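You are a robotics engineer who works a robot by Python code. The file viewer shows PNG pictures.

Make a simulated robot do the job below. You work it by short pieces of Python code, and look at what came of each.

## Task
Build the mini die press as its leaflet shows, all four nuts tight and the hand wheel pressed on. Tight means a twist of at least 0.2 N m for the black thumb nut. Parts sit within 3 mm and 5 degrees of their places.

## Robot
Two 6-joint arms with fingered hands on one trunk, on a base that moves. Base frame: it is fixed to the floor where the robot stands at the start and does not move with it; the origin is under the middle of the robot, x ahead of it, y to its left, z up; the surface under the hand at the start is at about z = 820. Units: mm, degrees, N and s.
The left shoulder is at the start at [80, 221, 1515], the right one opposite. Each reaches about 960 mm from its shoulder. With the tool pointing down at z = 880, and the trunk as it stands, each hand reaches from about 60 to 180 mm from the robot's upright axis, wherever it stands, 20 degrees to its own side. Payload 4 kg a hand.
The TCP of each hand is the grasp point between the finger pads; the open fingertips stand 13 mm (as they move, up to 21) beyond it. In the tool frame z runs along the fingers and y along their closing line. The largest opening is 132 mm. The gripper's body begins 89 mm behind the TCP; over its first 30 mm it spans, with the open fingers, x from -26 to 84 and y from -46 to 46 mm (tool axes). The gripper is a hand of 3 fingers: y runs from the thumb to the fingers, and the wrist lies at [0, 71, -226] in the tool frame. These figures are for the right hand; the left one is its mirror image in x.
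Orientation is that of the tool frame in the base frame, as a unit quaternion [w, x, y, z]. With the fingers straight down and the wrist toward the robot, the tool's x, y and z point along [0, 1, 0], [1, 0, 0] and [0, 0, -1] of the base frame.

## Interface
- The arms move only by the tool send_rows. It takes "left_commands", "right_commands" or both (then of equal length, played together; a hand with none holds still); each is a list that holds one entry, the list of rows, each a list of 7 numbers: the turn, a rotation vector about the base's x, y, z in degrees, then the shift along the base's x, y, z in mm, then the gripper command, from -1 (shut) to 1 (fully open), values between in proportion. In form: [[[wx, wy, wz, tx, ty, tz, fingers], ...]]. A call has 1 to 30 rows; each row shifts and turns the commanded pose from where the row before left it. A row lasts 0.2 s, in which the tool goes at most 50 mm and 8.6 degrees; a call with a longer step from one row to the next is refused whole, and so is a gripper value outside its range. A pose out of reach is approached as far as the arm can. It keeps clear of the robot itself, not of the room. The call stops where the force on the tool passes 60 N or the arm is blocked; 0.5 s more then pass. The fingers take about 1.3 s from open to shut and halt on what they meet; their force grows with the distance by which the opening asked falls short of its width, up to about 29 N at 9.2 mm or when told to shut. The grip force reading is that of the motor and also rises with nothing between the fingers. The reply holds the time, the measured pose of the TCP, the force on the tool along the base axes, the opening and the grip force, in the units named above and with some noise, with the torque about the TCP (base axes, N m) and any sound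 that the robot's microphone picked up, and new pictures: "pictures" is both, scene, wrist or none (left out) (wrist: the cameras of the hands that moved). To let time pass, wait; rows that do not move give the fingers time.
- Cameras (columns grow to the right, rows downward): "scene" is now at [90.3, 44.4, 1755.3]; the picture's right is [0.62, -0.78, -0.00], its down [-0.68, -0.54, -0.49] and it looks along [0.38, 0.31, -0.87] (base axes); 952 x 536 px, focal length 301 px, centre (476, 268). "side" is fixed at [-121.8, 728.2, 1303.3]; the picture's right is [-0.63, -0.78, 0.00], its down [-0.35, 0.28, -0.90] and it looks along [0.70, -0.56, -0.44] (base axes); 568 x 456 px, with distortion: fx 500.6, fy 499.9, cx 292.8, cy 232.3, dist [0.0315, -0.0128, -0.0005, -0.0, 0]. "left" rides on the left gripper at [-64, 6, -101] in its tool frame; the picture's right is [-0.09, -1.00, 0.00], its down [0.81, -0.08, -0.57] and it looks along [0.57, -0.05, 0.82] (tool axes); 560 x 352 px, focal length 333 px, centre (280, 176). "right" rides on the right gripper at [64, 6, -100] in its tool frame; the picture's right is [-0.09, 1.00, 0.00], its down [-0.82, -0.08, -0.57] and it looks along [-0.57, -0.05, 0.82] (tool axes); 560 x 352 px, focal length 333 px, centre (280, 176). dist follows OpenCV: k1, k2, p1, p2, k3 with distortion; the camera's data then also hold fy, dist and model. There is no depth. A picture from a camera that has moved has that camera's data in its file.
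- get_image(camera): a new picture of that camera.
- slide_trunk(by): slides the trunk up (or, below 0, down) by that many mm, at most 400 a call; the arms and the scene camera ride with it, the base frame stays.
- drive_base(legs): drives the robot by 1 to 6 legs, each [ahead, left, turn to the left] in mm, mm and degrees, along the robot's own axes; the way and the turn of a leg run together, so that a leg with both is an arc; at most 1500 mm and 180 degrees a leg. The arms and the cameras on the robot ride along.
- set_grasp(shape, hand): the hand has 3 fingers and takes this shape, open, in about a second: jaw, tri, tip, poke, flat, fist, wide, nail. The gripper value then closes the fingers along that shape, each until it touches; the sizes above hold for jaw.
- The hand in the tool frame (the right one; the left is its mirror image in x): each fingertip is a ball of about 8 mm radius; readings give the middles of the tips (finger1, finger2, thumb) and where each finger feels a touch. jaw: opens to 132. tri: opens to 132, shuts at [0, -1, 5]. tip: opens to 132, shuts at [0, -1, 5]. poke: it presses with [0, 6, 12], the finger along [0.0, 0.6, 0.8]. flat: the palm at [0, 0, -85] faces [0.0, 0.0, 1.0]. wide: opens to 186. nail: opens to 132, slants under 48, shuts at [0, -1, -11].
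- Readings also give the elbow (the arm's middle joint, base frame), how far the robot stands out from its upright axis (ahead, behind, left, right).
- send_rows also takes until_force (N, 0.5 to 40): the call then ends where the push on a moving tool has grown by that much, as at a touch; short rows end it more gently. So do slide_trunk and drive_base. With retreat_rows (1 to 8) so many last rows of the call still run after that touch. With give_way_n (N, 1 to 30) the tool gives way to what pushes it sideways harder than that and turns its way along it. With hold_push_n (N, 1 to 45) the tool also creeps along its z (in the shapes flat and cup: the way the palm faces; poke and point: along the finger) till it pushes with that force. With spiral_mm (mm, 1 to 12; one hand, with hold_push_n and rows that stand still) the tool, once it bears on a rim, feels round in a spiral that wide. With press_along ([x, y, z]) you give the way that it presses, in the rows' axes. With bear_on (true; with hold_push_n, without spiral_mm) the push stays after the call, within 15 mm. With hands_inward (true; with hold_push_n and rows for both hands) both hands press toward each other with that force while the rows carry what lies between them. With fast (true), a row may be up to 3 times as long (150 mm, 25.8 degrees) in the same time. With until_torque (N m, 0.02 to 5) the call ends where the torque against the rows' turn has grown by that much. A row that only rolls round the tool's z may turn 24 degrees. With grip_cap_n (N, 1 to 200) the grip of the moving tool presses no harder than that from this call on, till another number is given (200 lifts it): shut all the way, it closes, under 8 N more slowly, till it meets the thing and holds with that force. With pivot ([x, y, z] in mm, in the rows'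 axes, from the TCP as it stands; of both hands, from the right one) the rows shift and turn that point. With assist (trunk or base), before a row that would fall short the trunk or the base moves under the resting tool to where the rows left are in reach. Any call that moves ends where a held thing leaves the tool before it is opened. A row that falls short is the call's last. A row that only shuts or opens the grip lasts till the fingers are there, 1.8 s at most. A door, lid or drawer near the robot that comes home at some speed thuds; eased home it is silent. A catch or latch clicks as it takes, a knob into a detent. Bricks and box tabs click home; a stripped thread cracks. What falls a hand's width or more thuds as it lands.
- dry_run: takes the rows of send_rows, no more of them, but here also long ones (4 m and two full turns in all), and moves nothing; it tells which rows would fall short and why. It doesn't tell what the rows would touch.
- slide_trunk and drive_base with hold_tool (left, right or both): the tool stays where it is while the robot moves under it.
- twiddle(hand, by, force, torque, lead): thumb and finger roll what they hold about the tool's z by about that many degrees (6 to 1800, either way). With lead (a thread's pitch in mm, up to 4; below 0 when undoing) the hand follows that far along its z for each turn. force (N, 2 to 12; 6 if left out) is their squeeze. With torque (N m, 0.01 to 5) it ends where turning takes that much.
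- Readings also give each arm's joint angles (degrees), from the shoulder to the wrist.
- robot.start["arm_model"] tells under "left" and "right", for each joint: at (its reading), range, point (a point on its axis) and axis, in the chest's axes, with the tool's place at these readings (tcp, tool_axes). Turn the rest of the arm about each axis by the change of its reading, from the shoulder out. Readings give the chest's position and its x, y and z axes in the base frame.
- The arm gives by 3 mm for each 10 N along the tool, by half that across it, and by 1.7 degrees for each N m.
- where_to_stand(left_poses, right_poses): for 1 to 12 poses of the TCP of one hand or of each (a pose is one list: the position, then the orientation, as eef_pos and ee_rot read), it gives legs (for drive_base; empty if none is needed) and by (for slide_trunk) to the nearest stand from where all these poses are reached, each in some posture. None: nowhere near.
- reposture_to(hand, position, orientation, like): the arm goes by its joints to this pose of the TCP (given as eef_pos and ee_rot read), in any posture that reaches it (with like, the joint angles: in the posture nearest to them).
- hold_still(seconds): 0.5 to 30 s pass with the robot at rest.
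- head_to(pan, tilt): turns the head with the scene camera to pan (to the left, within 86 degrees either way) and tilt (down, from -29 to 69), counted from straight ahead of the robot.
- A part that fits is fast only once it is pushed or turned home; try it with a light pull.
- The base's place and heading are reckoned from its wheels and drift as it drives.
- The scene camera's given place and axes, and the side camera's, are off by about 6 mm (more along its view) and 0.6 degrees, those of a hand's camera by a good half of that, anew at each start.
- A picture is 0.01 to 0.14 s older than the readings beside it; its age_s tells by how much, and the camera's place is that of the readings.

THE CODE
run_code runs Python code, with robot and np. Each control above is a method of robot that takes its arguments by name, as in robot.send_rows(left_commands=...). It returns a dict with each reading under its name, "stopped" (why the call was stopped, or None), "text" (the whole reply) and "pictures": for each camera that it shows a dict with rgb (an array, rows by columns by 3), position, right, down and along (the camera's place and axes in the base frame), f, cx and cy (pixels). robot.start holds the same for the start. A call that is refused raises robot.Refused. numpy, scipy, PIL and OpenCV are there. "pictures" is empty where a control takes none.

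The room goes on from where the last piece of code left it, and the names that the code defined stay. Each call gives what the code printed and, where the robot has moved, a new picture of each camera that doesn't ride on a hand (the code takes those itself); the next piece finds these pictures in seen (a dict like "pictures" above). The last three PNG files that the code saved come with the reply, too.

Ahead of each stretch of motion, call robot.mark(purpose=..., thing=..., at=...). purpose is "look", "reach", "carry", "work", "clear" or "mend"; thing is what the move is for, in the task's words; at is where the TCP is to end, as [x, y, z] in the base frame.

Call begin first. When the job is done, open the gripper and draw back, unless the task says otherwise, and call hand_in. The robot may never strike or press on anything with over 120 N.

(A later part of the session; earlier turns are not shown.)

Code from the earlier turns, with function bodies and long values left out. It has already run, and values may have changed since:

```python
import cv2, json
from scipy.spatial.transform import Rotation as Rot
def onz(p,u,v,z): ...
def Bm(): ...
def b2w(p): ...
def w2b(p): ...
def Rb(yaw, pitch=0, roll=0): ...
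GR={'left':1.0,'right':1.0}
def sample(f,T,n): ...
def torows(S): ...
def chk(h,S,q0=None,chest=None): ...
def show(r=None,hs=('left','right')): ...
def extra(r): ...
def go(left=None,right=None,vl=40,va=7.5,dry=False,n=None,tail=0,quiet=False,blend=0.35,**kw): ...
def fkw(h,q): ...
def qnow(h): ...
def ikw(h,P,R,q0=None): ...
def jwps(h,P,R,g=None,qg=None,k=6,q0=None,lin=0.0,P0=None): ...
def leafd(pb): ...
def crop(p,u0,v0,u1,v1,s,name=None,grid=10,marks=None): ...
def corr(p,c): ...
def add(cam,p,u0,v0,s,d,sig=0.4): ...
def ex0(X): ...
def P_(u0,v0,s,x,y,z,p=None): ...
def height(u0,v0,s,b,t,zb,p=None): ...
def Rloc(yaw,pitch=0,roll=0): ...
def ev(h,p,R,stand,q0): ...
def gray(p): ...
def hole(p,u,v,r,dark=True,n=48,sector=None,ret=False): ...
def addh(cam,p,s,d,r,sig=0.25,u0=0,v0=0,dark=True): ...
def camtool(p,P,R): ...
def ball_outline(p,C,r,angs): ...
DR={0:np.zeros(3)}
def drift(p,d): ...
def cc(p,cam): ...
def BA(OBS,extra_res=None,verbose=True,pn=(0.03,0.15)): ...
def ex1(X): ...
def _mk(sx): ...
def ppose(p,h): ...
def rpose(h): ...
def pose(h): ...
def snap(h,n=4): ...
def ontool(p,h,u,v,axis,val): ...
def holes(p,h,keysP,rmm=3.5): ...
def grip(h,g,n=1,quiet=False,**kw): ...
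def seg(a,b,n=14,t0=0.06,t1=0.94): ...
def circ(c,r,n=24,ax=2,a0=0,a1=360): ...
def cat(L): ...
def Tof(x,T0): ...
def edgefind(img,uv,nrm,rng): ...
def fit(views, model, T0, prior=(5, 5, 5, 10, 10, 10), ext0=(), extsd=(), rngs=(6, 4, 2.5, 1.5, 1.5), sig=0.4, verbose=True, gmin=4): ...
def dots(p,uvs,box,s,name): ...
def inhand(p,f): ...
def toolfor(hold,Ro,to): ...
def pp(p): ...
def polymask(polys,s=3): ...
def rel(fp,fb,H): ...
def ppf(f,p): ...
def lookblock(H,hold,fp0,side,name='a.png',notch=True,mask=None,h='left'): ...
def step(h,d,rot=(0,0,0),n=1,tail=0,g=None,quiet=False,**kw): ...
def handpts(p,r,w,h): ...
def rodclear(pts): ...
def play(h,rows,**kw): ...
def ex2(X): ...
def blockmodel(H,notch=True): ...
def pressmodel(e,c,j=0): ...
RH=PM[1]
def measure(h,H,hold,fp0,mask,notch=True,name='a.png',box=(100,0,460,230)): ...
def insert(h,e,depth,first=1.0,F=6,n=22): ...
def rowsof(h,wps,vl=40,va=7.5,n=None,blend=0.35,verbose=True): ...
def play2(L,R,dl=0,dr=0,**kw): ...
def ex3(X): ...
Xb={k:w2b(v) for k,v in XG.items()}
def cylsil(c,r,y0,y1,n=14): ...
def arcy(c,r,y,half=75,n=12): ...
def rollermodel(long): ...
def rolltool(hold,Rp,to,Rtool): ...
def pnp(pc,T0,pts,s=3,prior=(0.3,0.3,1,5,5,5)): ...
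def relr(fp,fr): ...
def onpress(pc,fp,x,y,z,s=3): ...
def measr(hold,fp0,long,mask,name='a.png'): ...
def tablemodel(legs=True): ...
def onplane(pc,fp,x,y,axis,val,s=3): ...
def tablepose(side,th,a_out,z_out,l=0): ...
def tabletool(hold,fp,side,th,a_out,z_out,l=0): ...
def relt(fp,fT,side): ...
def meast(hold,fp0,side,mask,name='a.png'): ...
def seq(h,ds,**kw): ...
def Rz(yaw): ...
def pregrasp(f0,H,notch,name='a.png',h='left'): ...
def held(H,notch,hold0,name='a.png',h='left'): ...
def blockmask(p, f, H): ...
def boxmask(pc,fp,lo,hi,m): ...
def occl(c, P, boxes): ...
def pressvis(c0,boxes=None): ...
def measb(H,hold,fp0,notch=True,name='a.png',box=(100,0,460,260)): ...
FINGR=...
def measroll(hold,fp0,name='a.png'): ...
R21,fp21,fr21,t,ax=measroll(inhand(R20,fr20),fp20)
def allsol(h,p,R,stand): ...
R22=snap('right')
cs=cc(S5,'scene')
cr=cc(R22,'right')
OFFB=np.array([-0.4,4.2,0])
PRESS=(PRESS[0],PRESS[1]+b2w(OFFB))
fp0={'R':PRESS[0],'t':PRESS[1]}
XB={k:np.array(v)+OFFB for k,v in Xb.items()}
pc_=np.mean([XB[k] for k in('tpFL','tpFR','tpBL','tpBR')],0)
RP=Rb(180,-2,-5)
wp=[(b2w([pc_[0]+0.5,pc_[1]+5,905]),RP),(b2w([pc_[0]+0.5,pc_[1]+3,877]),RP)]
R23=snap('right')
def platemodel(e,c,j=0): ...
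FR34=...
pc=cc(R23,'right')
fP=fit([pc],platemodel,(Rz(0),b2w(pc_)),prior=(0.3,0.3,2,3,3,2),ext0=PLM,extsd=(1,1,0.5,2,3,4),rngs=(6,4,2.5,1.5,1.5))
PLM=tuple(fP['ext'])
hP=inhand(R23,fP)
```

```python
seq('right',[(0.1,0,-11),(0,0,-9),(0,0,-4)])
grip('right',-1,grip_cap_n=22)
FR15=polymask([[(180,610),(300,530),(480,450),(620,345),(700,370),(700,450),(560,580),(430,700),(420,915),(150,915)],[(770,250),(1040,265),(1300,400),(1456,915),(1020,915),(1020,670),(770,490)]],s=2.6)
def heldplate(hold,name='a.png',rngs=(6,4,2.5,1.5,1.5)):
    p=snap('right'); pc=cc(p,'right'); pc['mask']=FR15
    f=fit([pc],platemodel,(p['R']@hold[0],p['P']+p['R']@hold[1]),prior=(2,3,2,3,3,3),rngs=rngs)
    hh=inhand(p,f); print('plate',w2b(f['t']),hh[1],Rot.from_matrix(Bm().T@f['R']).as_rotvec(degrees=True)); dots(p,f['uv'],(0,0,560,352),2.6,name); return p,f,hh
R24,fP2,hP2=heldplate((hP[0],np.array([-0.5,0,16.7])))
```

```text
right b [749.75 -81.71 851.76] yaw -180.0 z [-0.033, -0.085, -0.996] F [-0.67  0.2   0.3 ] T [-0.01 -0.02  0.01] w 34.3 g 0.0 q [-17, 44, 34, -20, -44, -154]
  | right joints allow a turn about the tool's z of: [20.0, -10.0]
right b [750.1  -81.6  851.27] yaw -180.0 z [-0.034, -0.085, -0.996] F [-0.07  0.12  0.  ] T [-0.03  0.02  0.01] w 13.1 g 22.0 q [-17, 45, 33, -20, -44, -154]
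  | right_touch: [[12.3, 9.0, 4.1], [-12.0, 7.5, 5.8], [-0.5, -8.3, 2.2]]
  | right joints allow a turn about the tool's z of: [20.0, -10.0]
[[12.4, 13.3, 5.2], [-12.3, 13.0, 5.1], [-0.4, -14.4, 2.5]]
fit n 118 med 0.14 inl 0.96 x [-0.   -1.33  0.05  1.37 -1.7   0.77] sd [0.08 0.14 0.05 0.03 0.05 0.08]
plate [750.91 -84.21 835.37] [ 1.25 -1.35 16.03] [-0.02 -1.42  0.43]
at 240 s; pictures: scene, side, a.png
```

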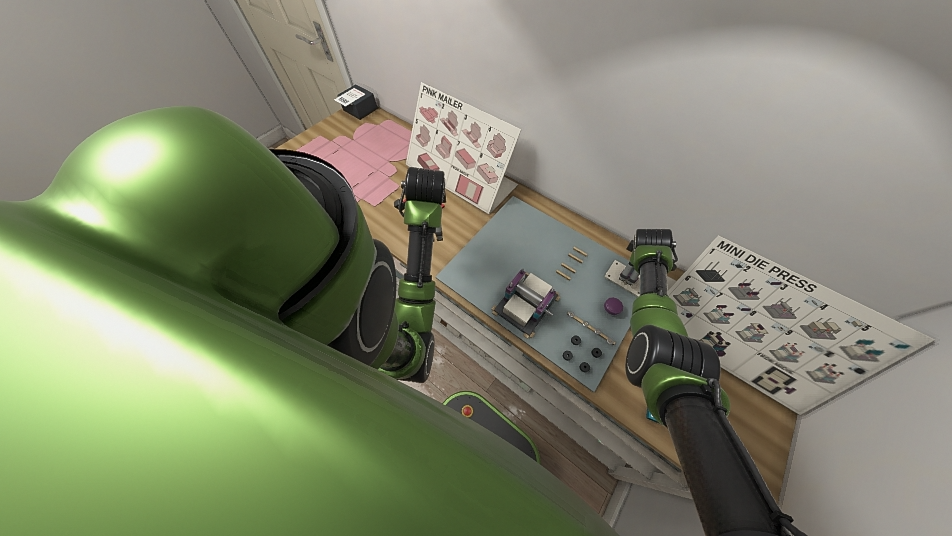

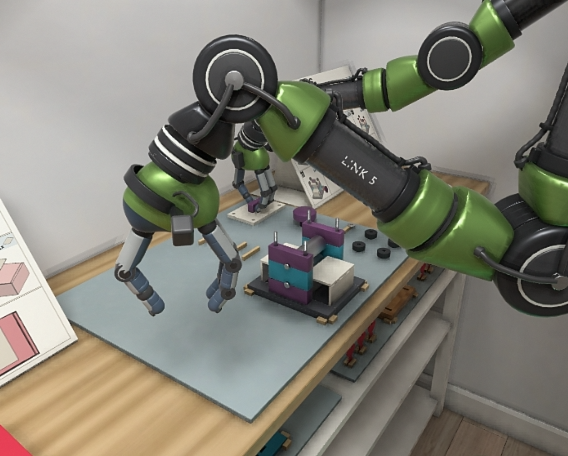

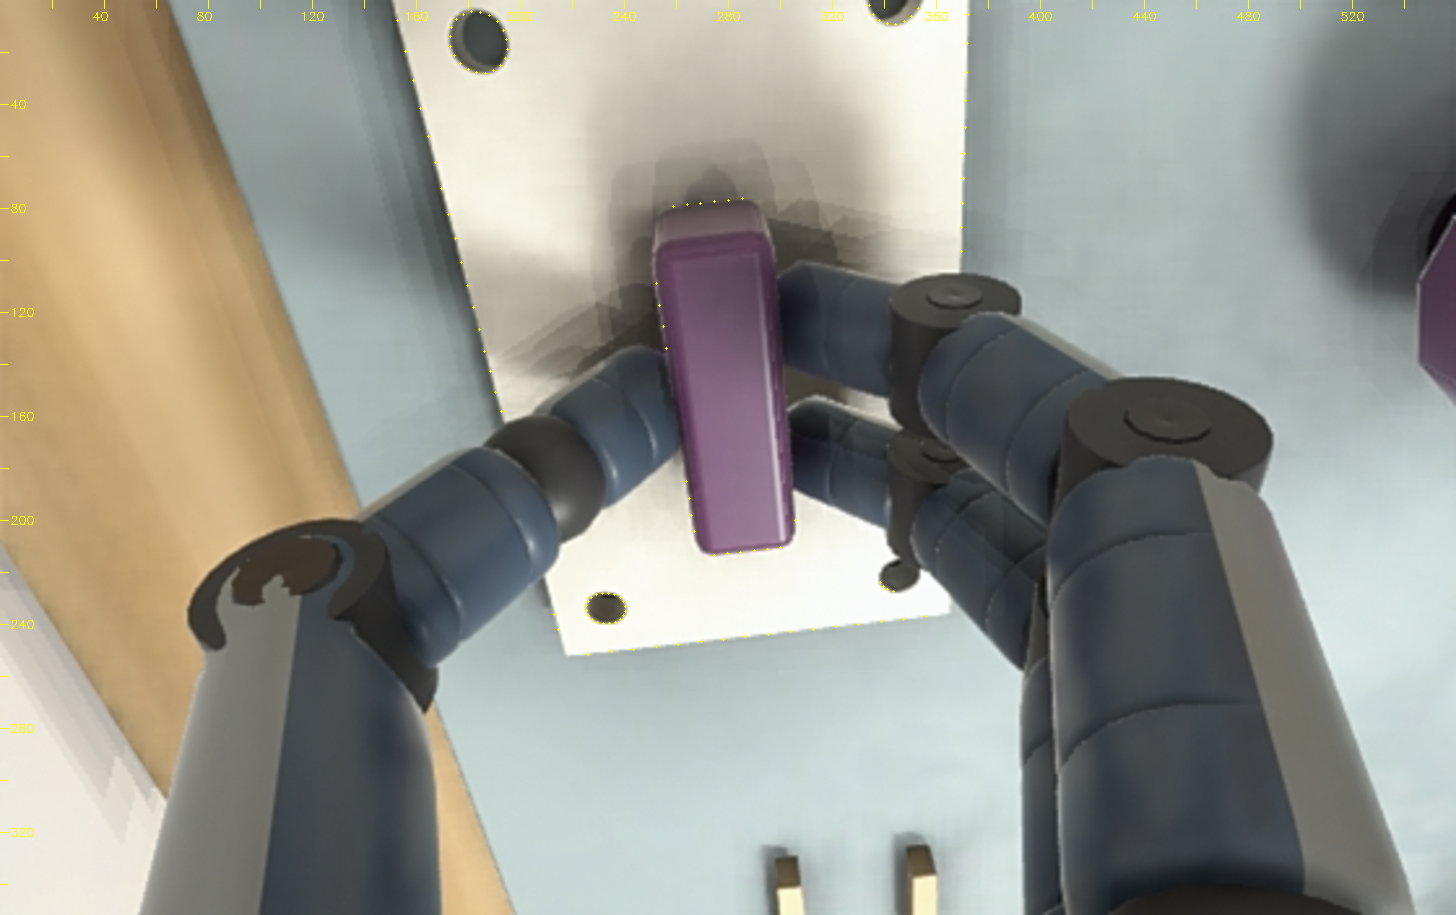

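```python
TP=8.0
Pt,Rt=toolfor(hP2,PRESS[0],pp([0,0,RH+TP+9]))
robot.mark(purpose='carry',thing='top plate',at=toolfor(hP2,PRESS[0],pp([0,0,85.5+TP]))[0].tolist())
P,R=pose('right')
wp=[(P+b2w([0,4,32]),R),(b2w([660,10,985]),Rt),(Pt+b2w([35,-22,10]),Rt),(Pt,Rt)]
rows,S,m=rowsof('right',wp,vl=36); print([w2b(s[0]).round().tolist() for s in S]); print(robot.dry_run(right_commands=[rows])['text'][:200])
go(right=wp,vl=36,tail=1)
R25,fP3,hP3=heldplate(hP2)
Dx=snap('side'); crop(Dx,240,190,370,330,8,'b.png')
```

```text
right 14 min margin 15 q [ -50.   23.   93.  -30.  -93. -140.]
[[750.0, -82.0, 851.0], [750.0, -80.0, 866.0], [742.0, -70.0, 893.0], [724.0, -52.0, 913.0], [706.0, -34.0, 933.0], [687.0, -17.0, 954.0], [668.0, 1.0, 971.0], [645.0, 18.0, 982.0], [619.0, 36.0, 988.0], [592.0, 53.0, 990.0], [565.0, 70.0, 992.0], [537.0, 88.0, 994.0], [510.0, 105.0, 993.0], [490.0, 118.0, 987.0], [482.0, 123.0, 985.0]]
every row is in reach
right fingertips at the last pose, as now bent (base frame): [[420.0, 237.0, 983.0], [414.0, 260.0, 981.0], [443.0, 256.0, 982.0]]
right b [484.29 124.33 987.95] yaw 179.4 z [-0.062, -0.082, -0.995] F [-0.42  0.33 -1.  ] T [-0.01  0.    0.  ] w 13.1 g 21.9 q [-50, 23, 93, -30, -93, -140]
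  | right_touch: [[12.0, 8.1, 3.6], [-11.2, 8.5, 4.9], [0.3, -8.2, 2.1]]
  | right joints allow a turn about the tool's z of: [40.0, -30.0]
fit n 110 med 0.17 inl 0.89 x [-0.18 -0.54 -0.25  0.15  0.    0.12] sd [0.1  0.13 0.05 0.04 0.05 0.13]
plate [484.79 121.75 972.14] [ 1.26 -1.5  15.9 ] [-0.1  -0.4  -0.48]
at 243 s; pictures: scene, side, a.png, b.png
```

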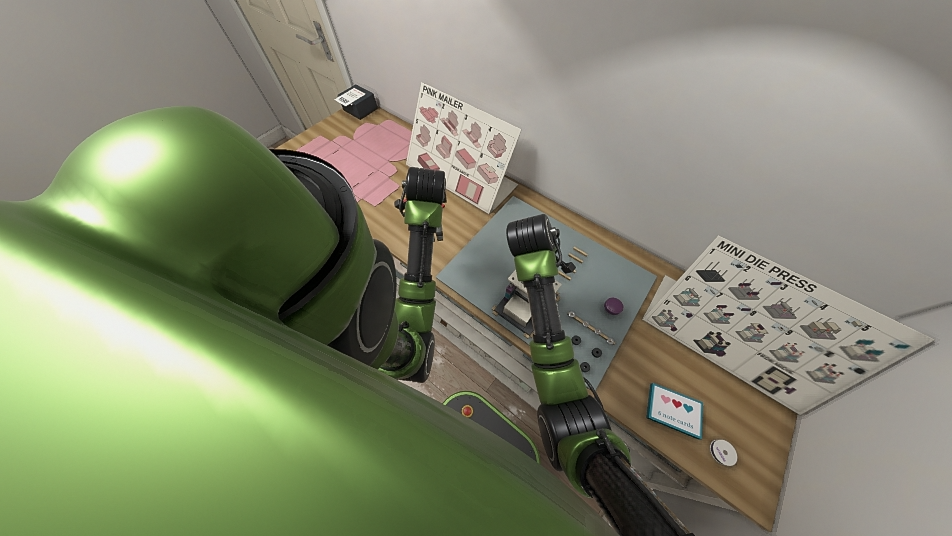

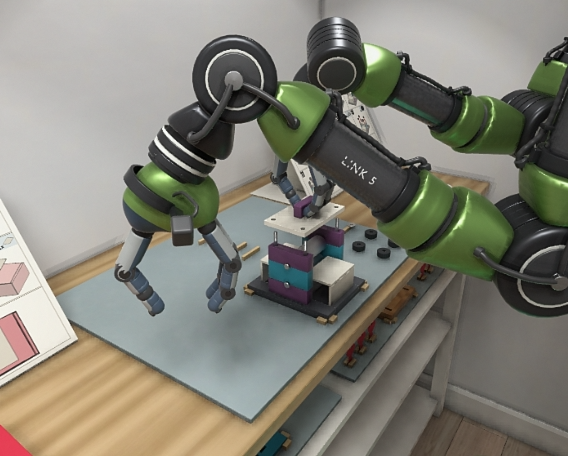

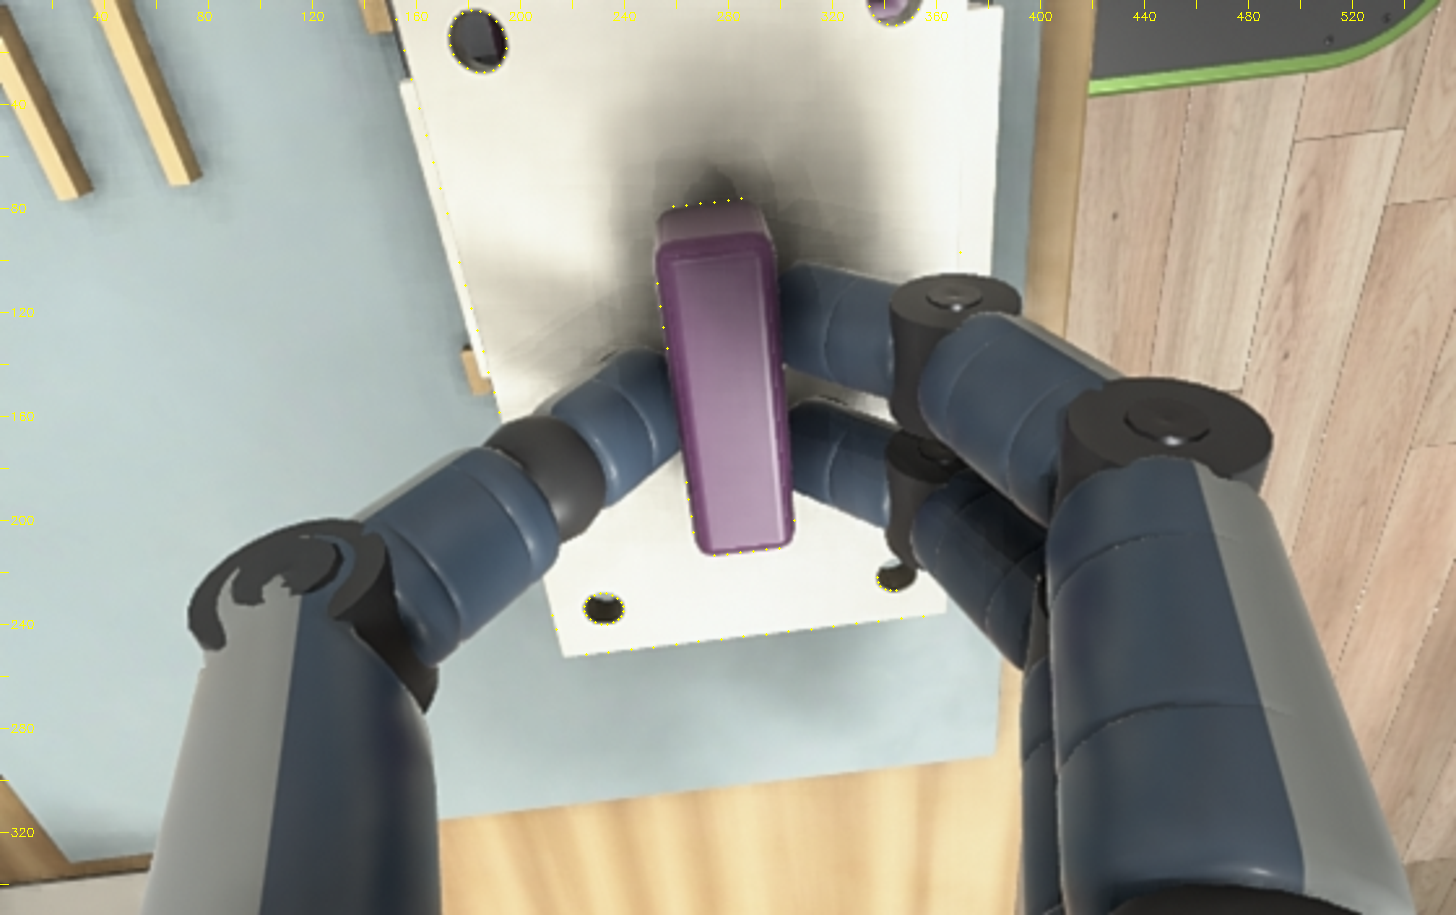

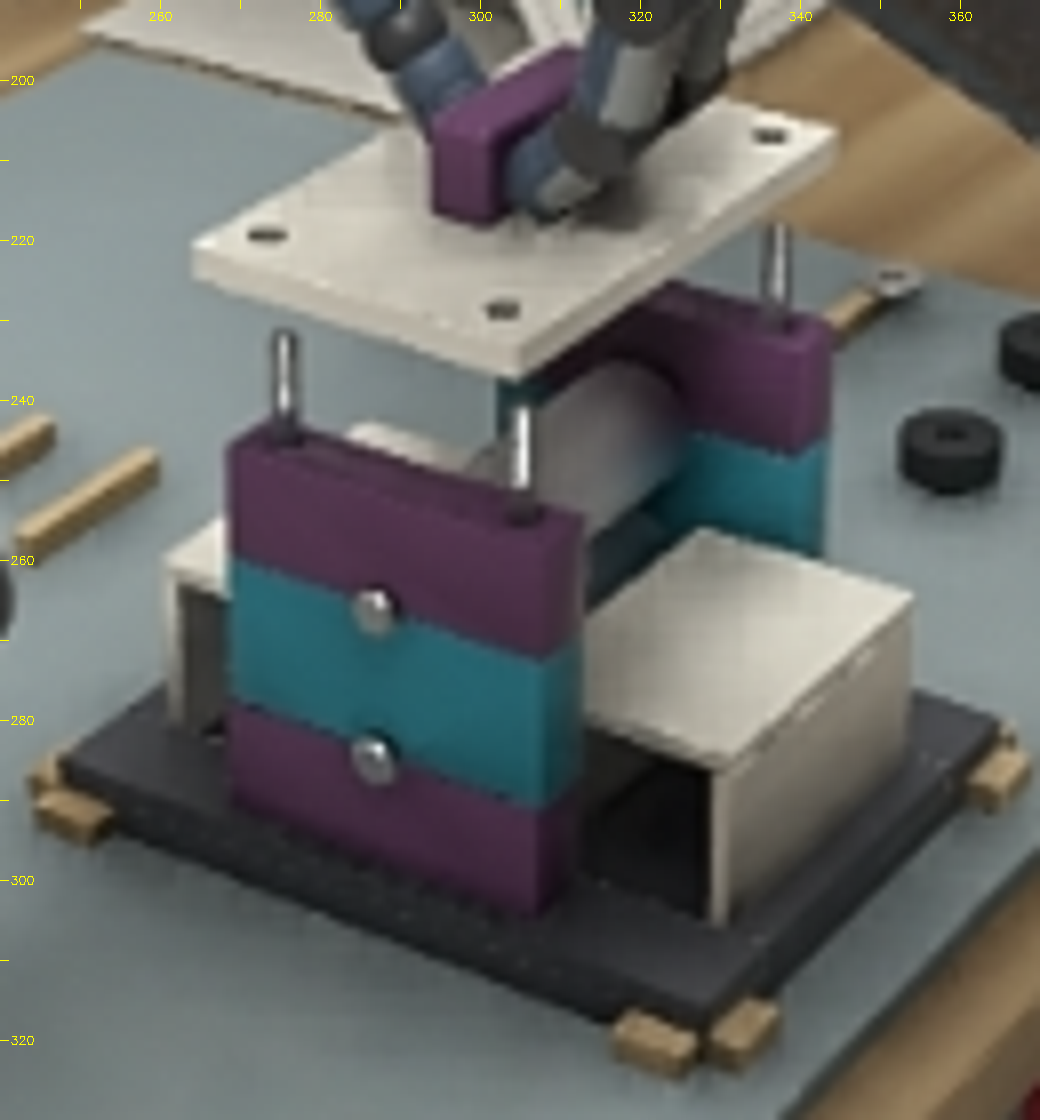

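```python
def tabm(e,c,j=0):
    xa,xb,yf,xc,xd,yn=e if len(e) else TABS; z=39.7
    return cat([seg([xa,-38,z],[xb,38,z],30,0.02,0.98),seg([xc,-38,z],[xd,38,z],30,0.02,0.98),seg([50,yf,z],[70,yf,z],14,0,1),seg([-50,yn,z],[-70,yn,z],14,0,1)])
pc=cc(R21,'right'); pc['mask']=FINGR|polymask([[(220,30),(480,30),(480,120),(300,260),(220,260)],[(890,0),(1150,60),(1150,170),(1050,170)]],s=2.6)
ft=fit([pc],tabm,(fp21['R'],fp21['t']),prior=(1e-3,)*6,ext0=(70,70,-38.5,-70,-70,-38.5),extsd=(2,)*6,rngs=(4,2,1.5))
TABS=tuple(ft['ext']); dots(R21,ft['uv'],(60,0,480,220),3.4,'b.png')
def measplate(hold,fpa,name='a.png'):
    p,f,hh=heldplate(hold,name,rngs=(3,2,1.5)); pc=cc(p,'right')
    m=np.zeros((352,560),np.uint8); boxmask(pc,f,(-37.9,-60,-8),(37.9,60,0),m); pc['mask']=FR15|(cv2.dilate(m,np.ones((4,4),np.uint8))>0)
    fp=fit([pc],tabm,(fpa['R'],fpa['t']),prior=(0.15,0.15,0.6,3,3,1),rngs=(4,2.5,1.5,1.2))
    print('press',w2b(fp['t'])); R,t=rel(fp,f,TP); dots(p,fp['uv']+f['uv'],(130,0,410,170),5,name)
    # side camera
    D=snap('side'); cd=cc(D,'side')
    def plm(e,c,j=0):
        A,L=37.9,59.9; return cat([seg([-A,L,0],[A,L,0],16),seg([-A,L,-TP],[A,L,-TP],16),seg([A,10,0],[A,L,0],12),seg([-A,-L,-TP],[-A,L,-TP],24),seg([-A,-L,0],[-10,-L,0],8),seg([A,L,0],[A,L,-TP],3),seg([-A,-L,0],[-A,-L,-TP],3)]+[circ([x,y,0],3.75,12) for x,y in((28,49),(-28,49),(-28,-49))])
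    def stm(e,c,j=0):
        E=[seg([37.8,56.9,2],[37.8,56.9,84],20),seg([-37.8,-56.9,45],[-37.8,-56.9,84],12),seg([-37.8,41.1,45],[-37.8,41.1,84],10),seg([-37.8,56.9,26],[37.8,56.9,26],16),seg([-37.8,56.9,59.7],[37.8,56.9,59.7],16),seg([-37.8,56.9,0],[37.8,56.9,0],16),seg([-37.8,-41.1,59.7],[-12,-41.1,59.7],8)]
        for x,y in((28,49),(-28,49),(-28,-49)):
            d=np.array([x,y])-c[:2]; n=np.array([-d[1],d[0],0])/np.linalg.norm(d)
            for s in(-1,1): E.append(seg(np.array([x,y,92])+s*3*n,np.array([x,y,104])+s*3*n,6))
        return cat(E)
    a=fit([cd],stm,(fp0['R'],fp0['t']),prior=(0.1,0.1,0.3,2,2,1),rngs=(2,1.5,1),verbose=False); b=fit([cd],plm,(f['R'],f['t']),prior=(0.2,0.2,0.4,2,2,0.7),rngs=(2,1.5,1),verbose=False)
    print('side:',end=' '); rel(a,b,TP); dots(D,a['uv']+b['uv'],(240,190,370,330),7,'c.png')
    return p,fp,f,t+R@[0,0,-TP],Rot.from_matrix(R).as_rotvec(degrees=True)
R25,fp25,fP3,bot,rot=measplate(hP3,fp0)
```

```text
fit n 37 med 0.11 inl 1.0 x [ -0.     0.    -0.     0.     0.     0.    70.48  70.81 -37.8  -70.06 -69.81 -37.54] sd [0.   0.   0.   0.   0.   0.   0.18 0.19 0.14 0.1  0.26 0.08]
fit n 111 med 0.16 inl 0.89 x [-0.  0.  0.  0. -0.  0.] sd [0.1  0.13 0.04 0.04 0.06 0.13]
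plate [484.79 121.75 972.15] [ 1.26 -1.5  15.9 ] [-0.1  -0.4  -0.48]
fit n 58 med 0.11 inl 1.0 x [-0.08 -0.    0.38 -0.79  0.79 -0.93] sd [0.2  0.15 0.11 0.06 0.24 0.14]
press [481.61 120.79 841.07]
rel top [  3.19   0.75 131.08] bottom [  3.24   0.75 123.08] rot [-0.02 -0.39 -0.86]
side: rel top [  2.1    1.78 129.91] bottom [  2.16   1.83 121.91] rot [ 0.35 -0.47 -0.41]
at 243 s; pictures: b.png, a.png, c.png
```

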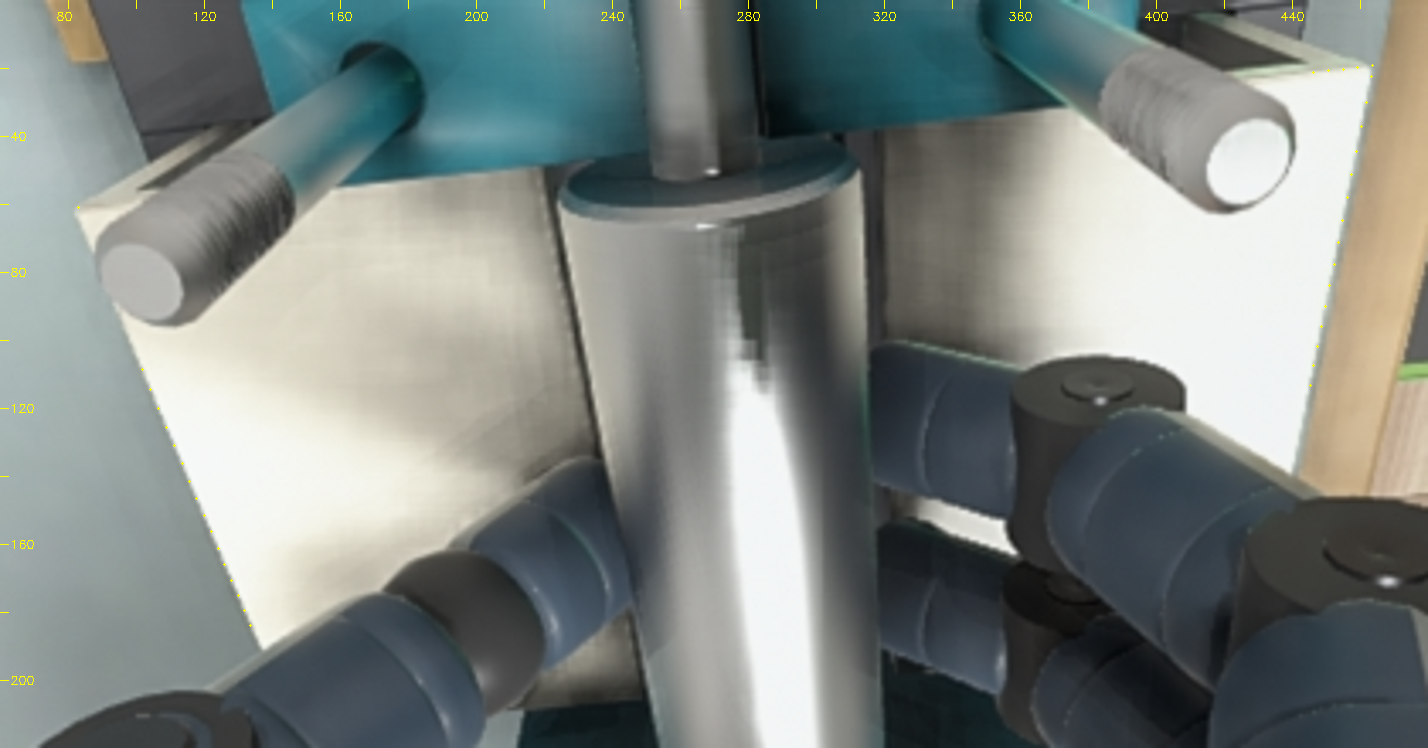

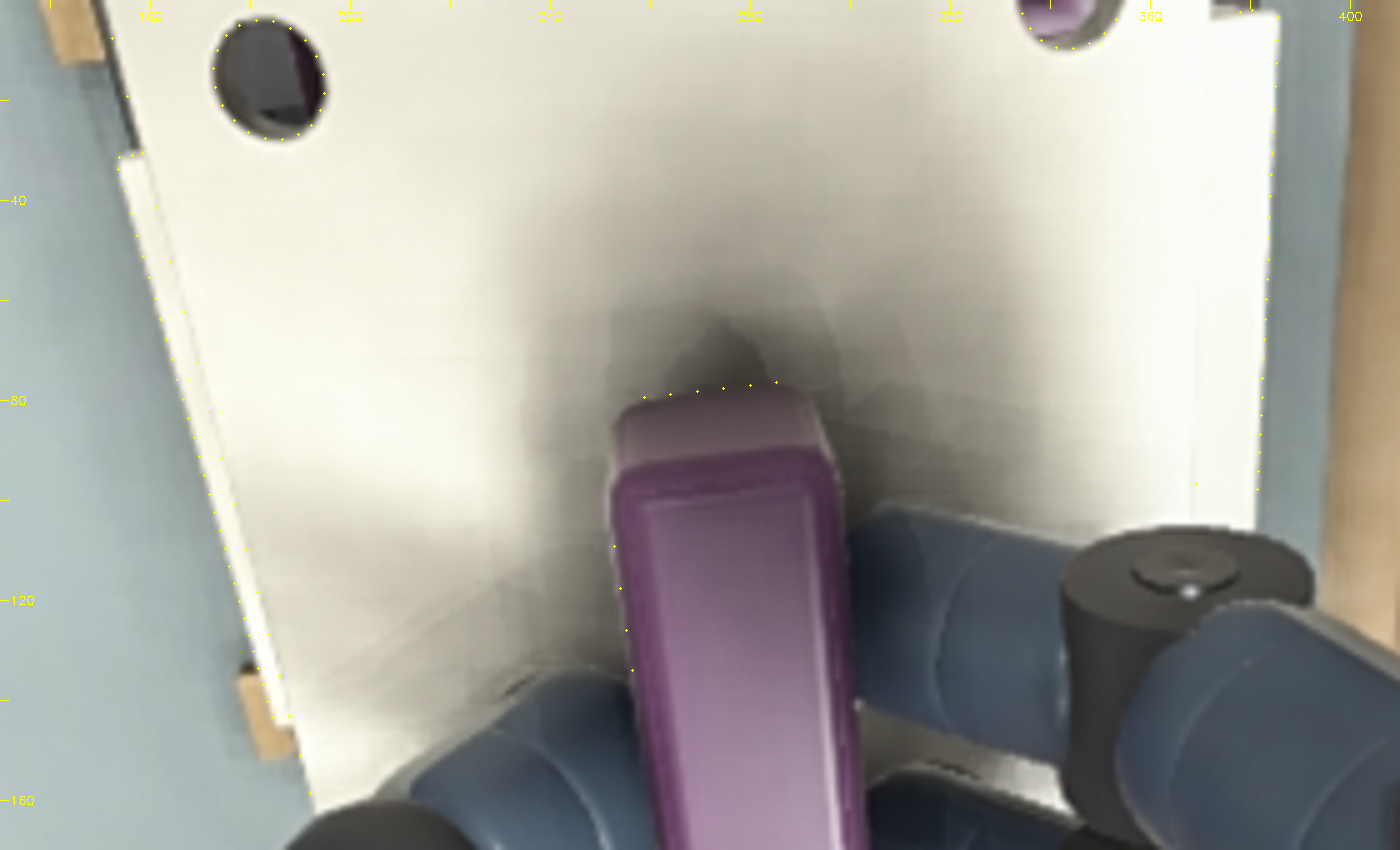

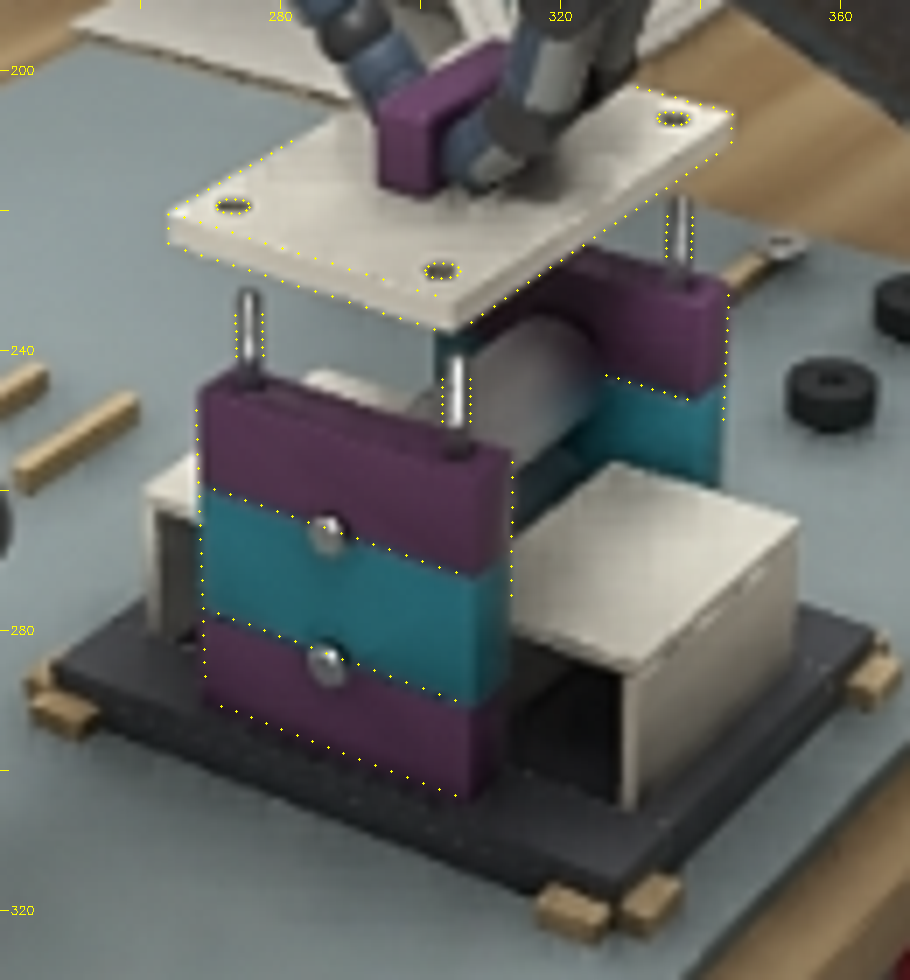

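```python
g=GR['right']
rows=[[*map(float,b2w([0,0.2,0.38])),*map(float,b2w([-1.35,-0.45,-3.5])),g]]*2+[[0,0,0,0,0,-2,g],[0,0,0,0,0,0,g]]
r=play('right',rows); show(r,['right'])
R26,fp26,fP4,bot,rot=measplate(inhand(R25,fP3),fp25)
```

```text
right b [479.64 122.59 977.07] yaw 179.9 z [-0.07, -0.09, -0.994] F [-0.2   0.37 -1.7 ] T [ 0.03  0.   -0.01] w 13.1 g 21.9 q [-50, 22, 92, -30, -92, -140]
fit n 108 med 0.14 inl 0.92 x [ 0.03 -0.05 -0.02  0.01  0.05 -0.08] sd [0.1  0.12 0.04 0.04 0.05 0.12]
plate [480.04 119.96 961.21] [ 1.21 -1.51 15.97] [-0.46  0.01  0.02]
fit n 60 med 0.13 inl 0.97 x [-0.06  0.    0.03 -0.67 -0.09 -1.03] sd [0.17 0.15 0.08 0.06 0.17 0.13]
press [480.94 120.7  840.04]
rel top [ -0.91  -1.02 121.17] bottom [ -0.91  -1.07 113.17] rot [-0.33  0.01 -0.4 ]
side: rel top [ -1.07  -0.77 119.54] bottom [ -1.08  -0.78 111.54] rot [-0.1   0.07  0.16]
at 244 s; pictures: scene, side, a.png, c.png
```

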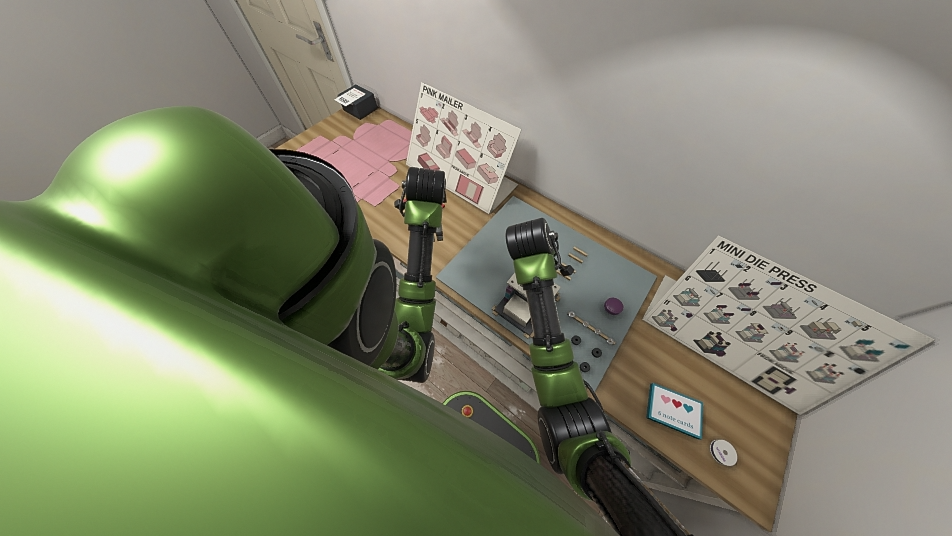

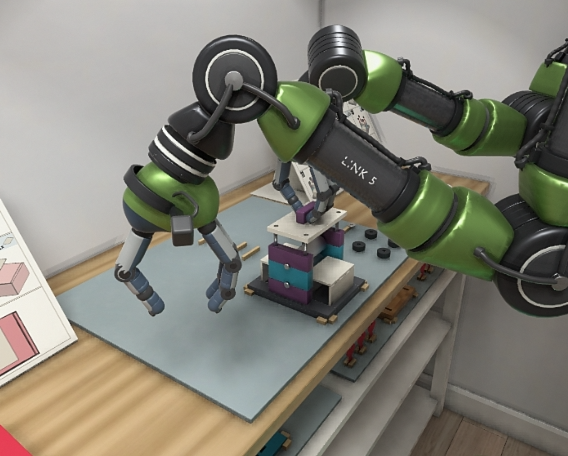

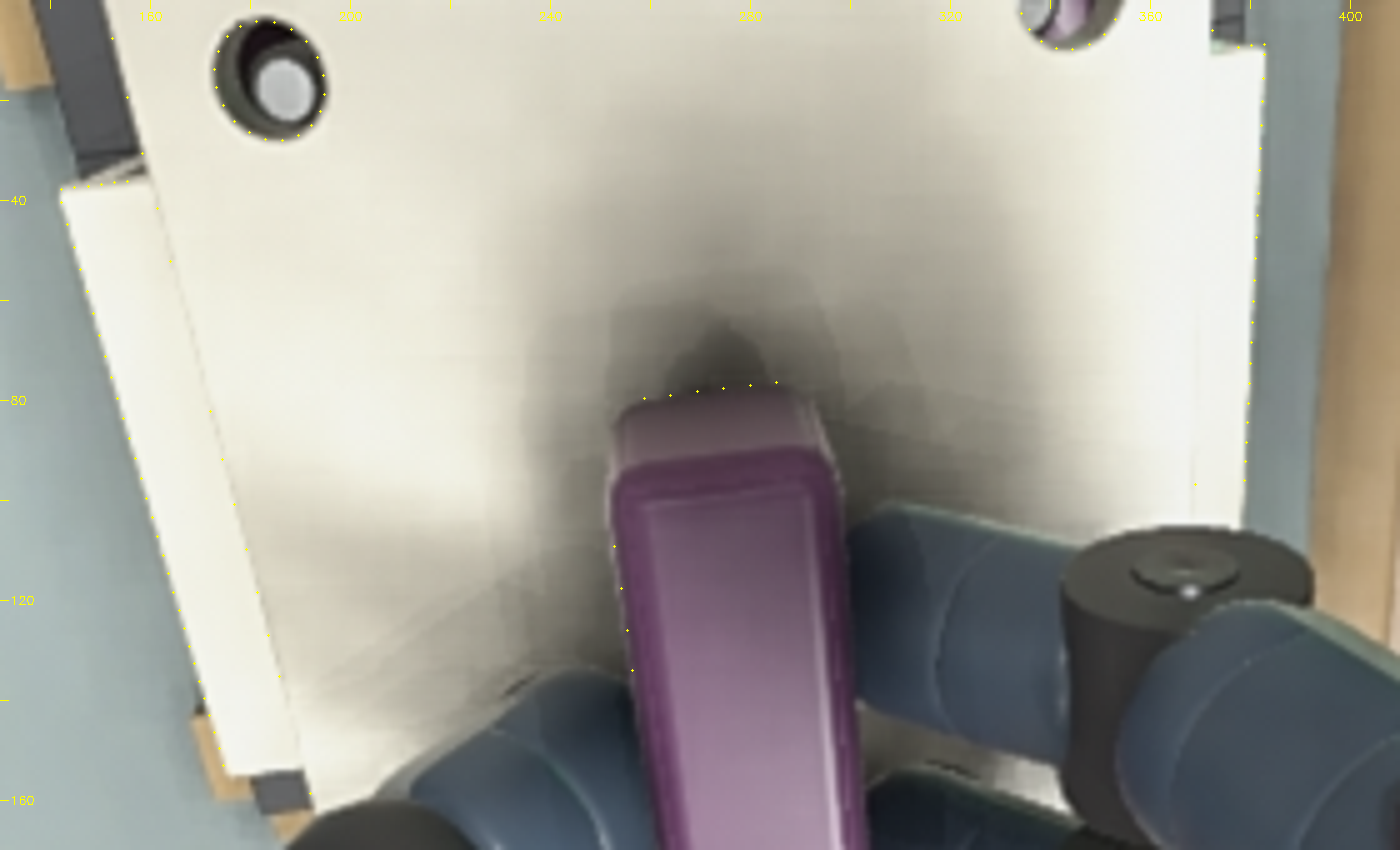

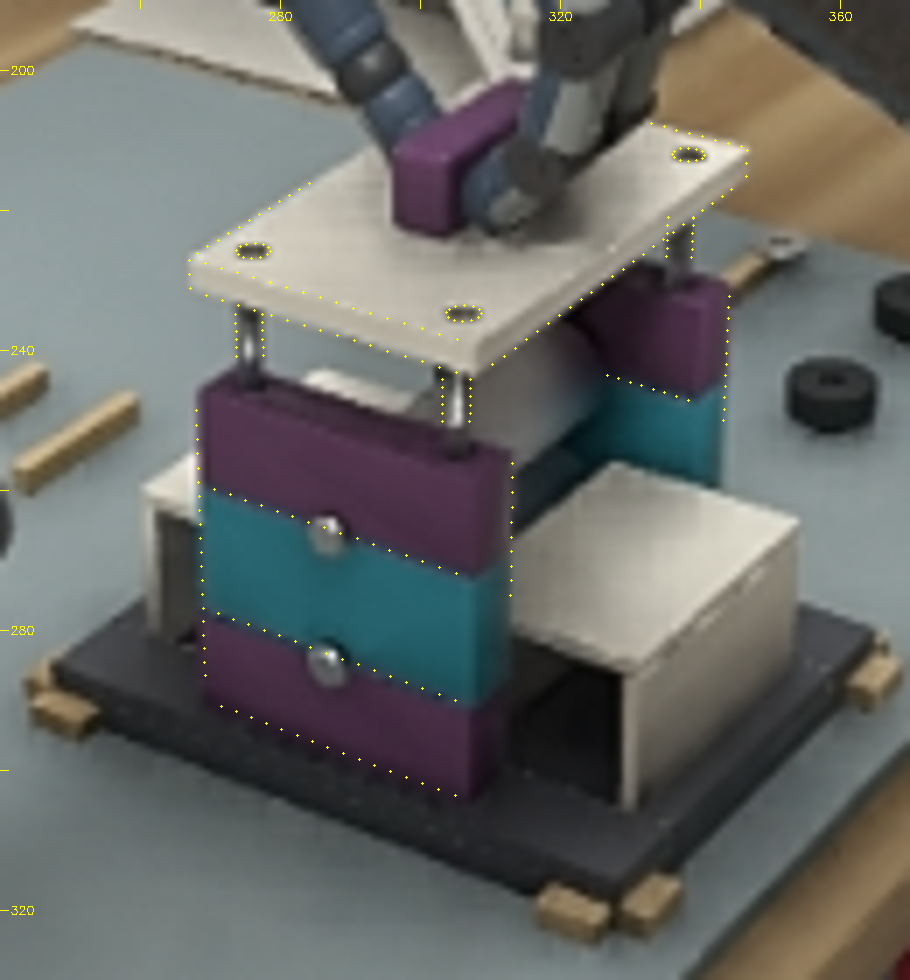

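```python
pc=cc(R26,'right'); print(onplane(pc,fP4,130*5+285.5,90.5,2,-10,s=5))
g=GR['right']
rows=[[*map(float,b2w([0.1,0,0.1])),*map(float,b2w([0.8,0.8,0])),g],[0,0,0,0,0,-0.6,g]]+[[0,0,0,0,0,-1.3,g]]*4+[[0,0,0,0,0,-2.8,g]]*9
r=play('right',rows,until_force=8); show(r,['right']); extra(r)
p=snap('right'); crop(p,0,0,560,352,2.6,'a.png')
```

```text
[ 29.06 -47.73 -10.  ]
STOPPED: stopped in row 14 (right hand): the force on the tool changed by as much as was asked; the commanded pose now lies on the row's line, as far along as the tool got
right b [481.9  123.28 958.31] yaw 180.0 z [-0.064, -0.087, -0.994] F [ 0.37 -0.52 -0.6 ] T [ 0.   -0.02 -0.02] w 13.2 g 22.2 q [-50, 22, 90, -30, -90, -138]
  | right_touch: [[11.4, 7.8, 4.4], [-11.7, 7.9, 5.4], [-0.3, -7.6, 2.8]]
  | right joints allow a turn about the tool's z of: [50.0, -30.0]
  | stopped in row 14 (right hand): the force on the tool changed by as much as was asked; the commanded pose now lies on the row's line, as far along as the tool got
at 248 s; pictures: scene, side, a.png
```

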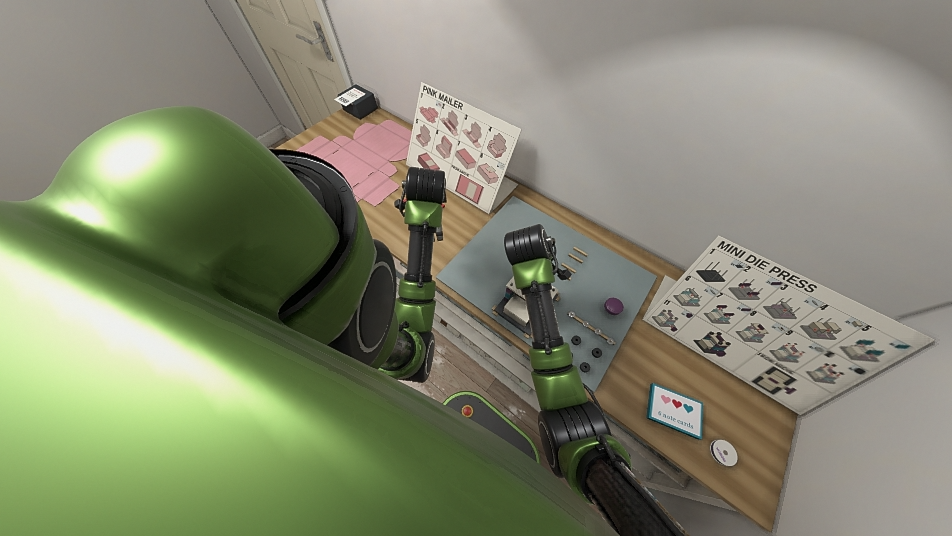

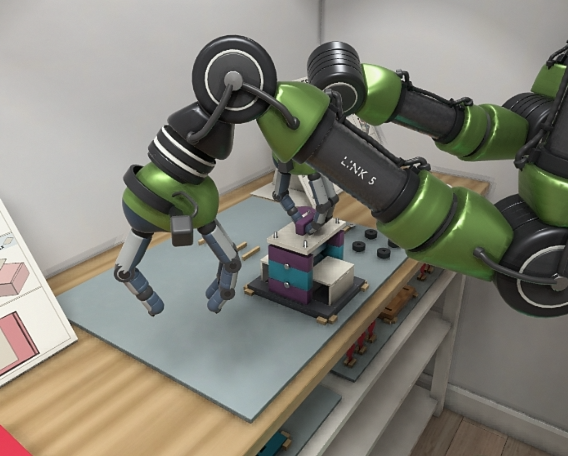

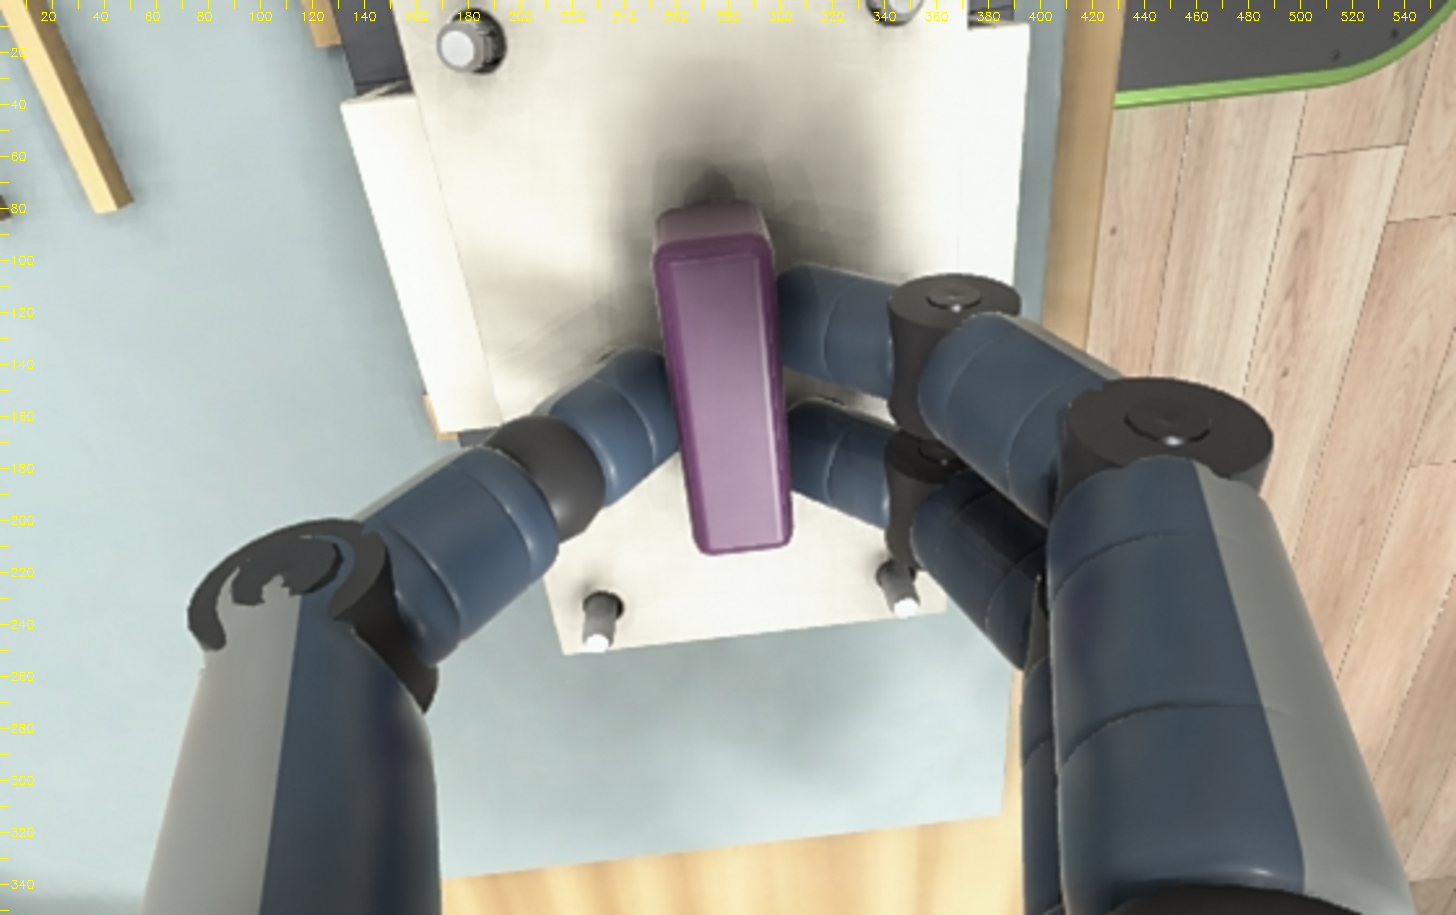

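```python
R27,fp27,fP5,bot,rot=measplate(inhand(R26,fP4),fp26)
pc=cc(R27,'right')
for x,y in [(458,48),(597,643),(905,607)]: print(onplane(pc,fP5,x,y,2,RH-(bot[2]+8),s=2.6))
```

```text
fit n 106 med 0.17 inl 0.81 x [-0.57  0.29 -0.08  0.17  0.05 -0.06] sd [0.1  0.15 0.05 0.04 0.06 0.11]
plate [482.56 120.74 942.39] [ 1.15 -1.68 16.01] [-0.88  0.    0.01]
fit n 65 med 0.13 inl 0.95 x [-0.1   0.03 -0.24  2.32 -0.59  0.7 ] sd [0.23 0.16 0.07 0.06 0.2  0.12]
press [483.26 120.13 840.74]
rel top [ -0.77   0.2  101.65] bottom [-0.76  0.11 93.65] rot [-0.65 -0.03 -0.17]
side: rel top [ -0.96   0.73 100.4 ] bottom [-0.98  0.65 92.4 ] rot [-0.57  0.11  0.19]
[ 28.66 -49.25   8.6 ]
[28.69 50.11  8.6 ]
[-27.98  49.67   8.6 ]
at 248 s; pictures: a.png, c.png
```

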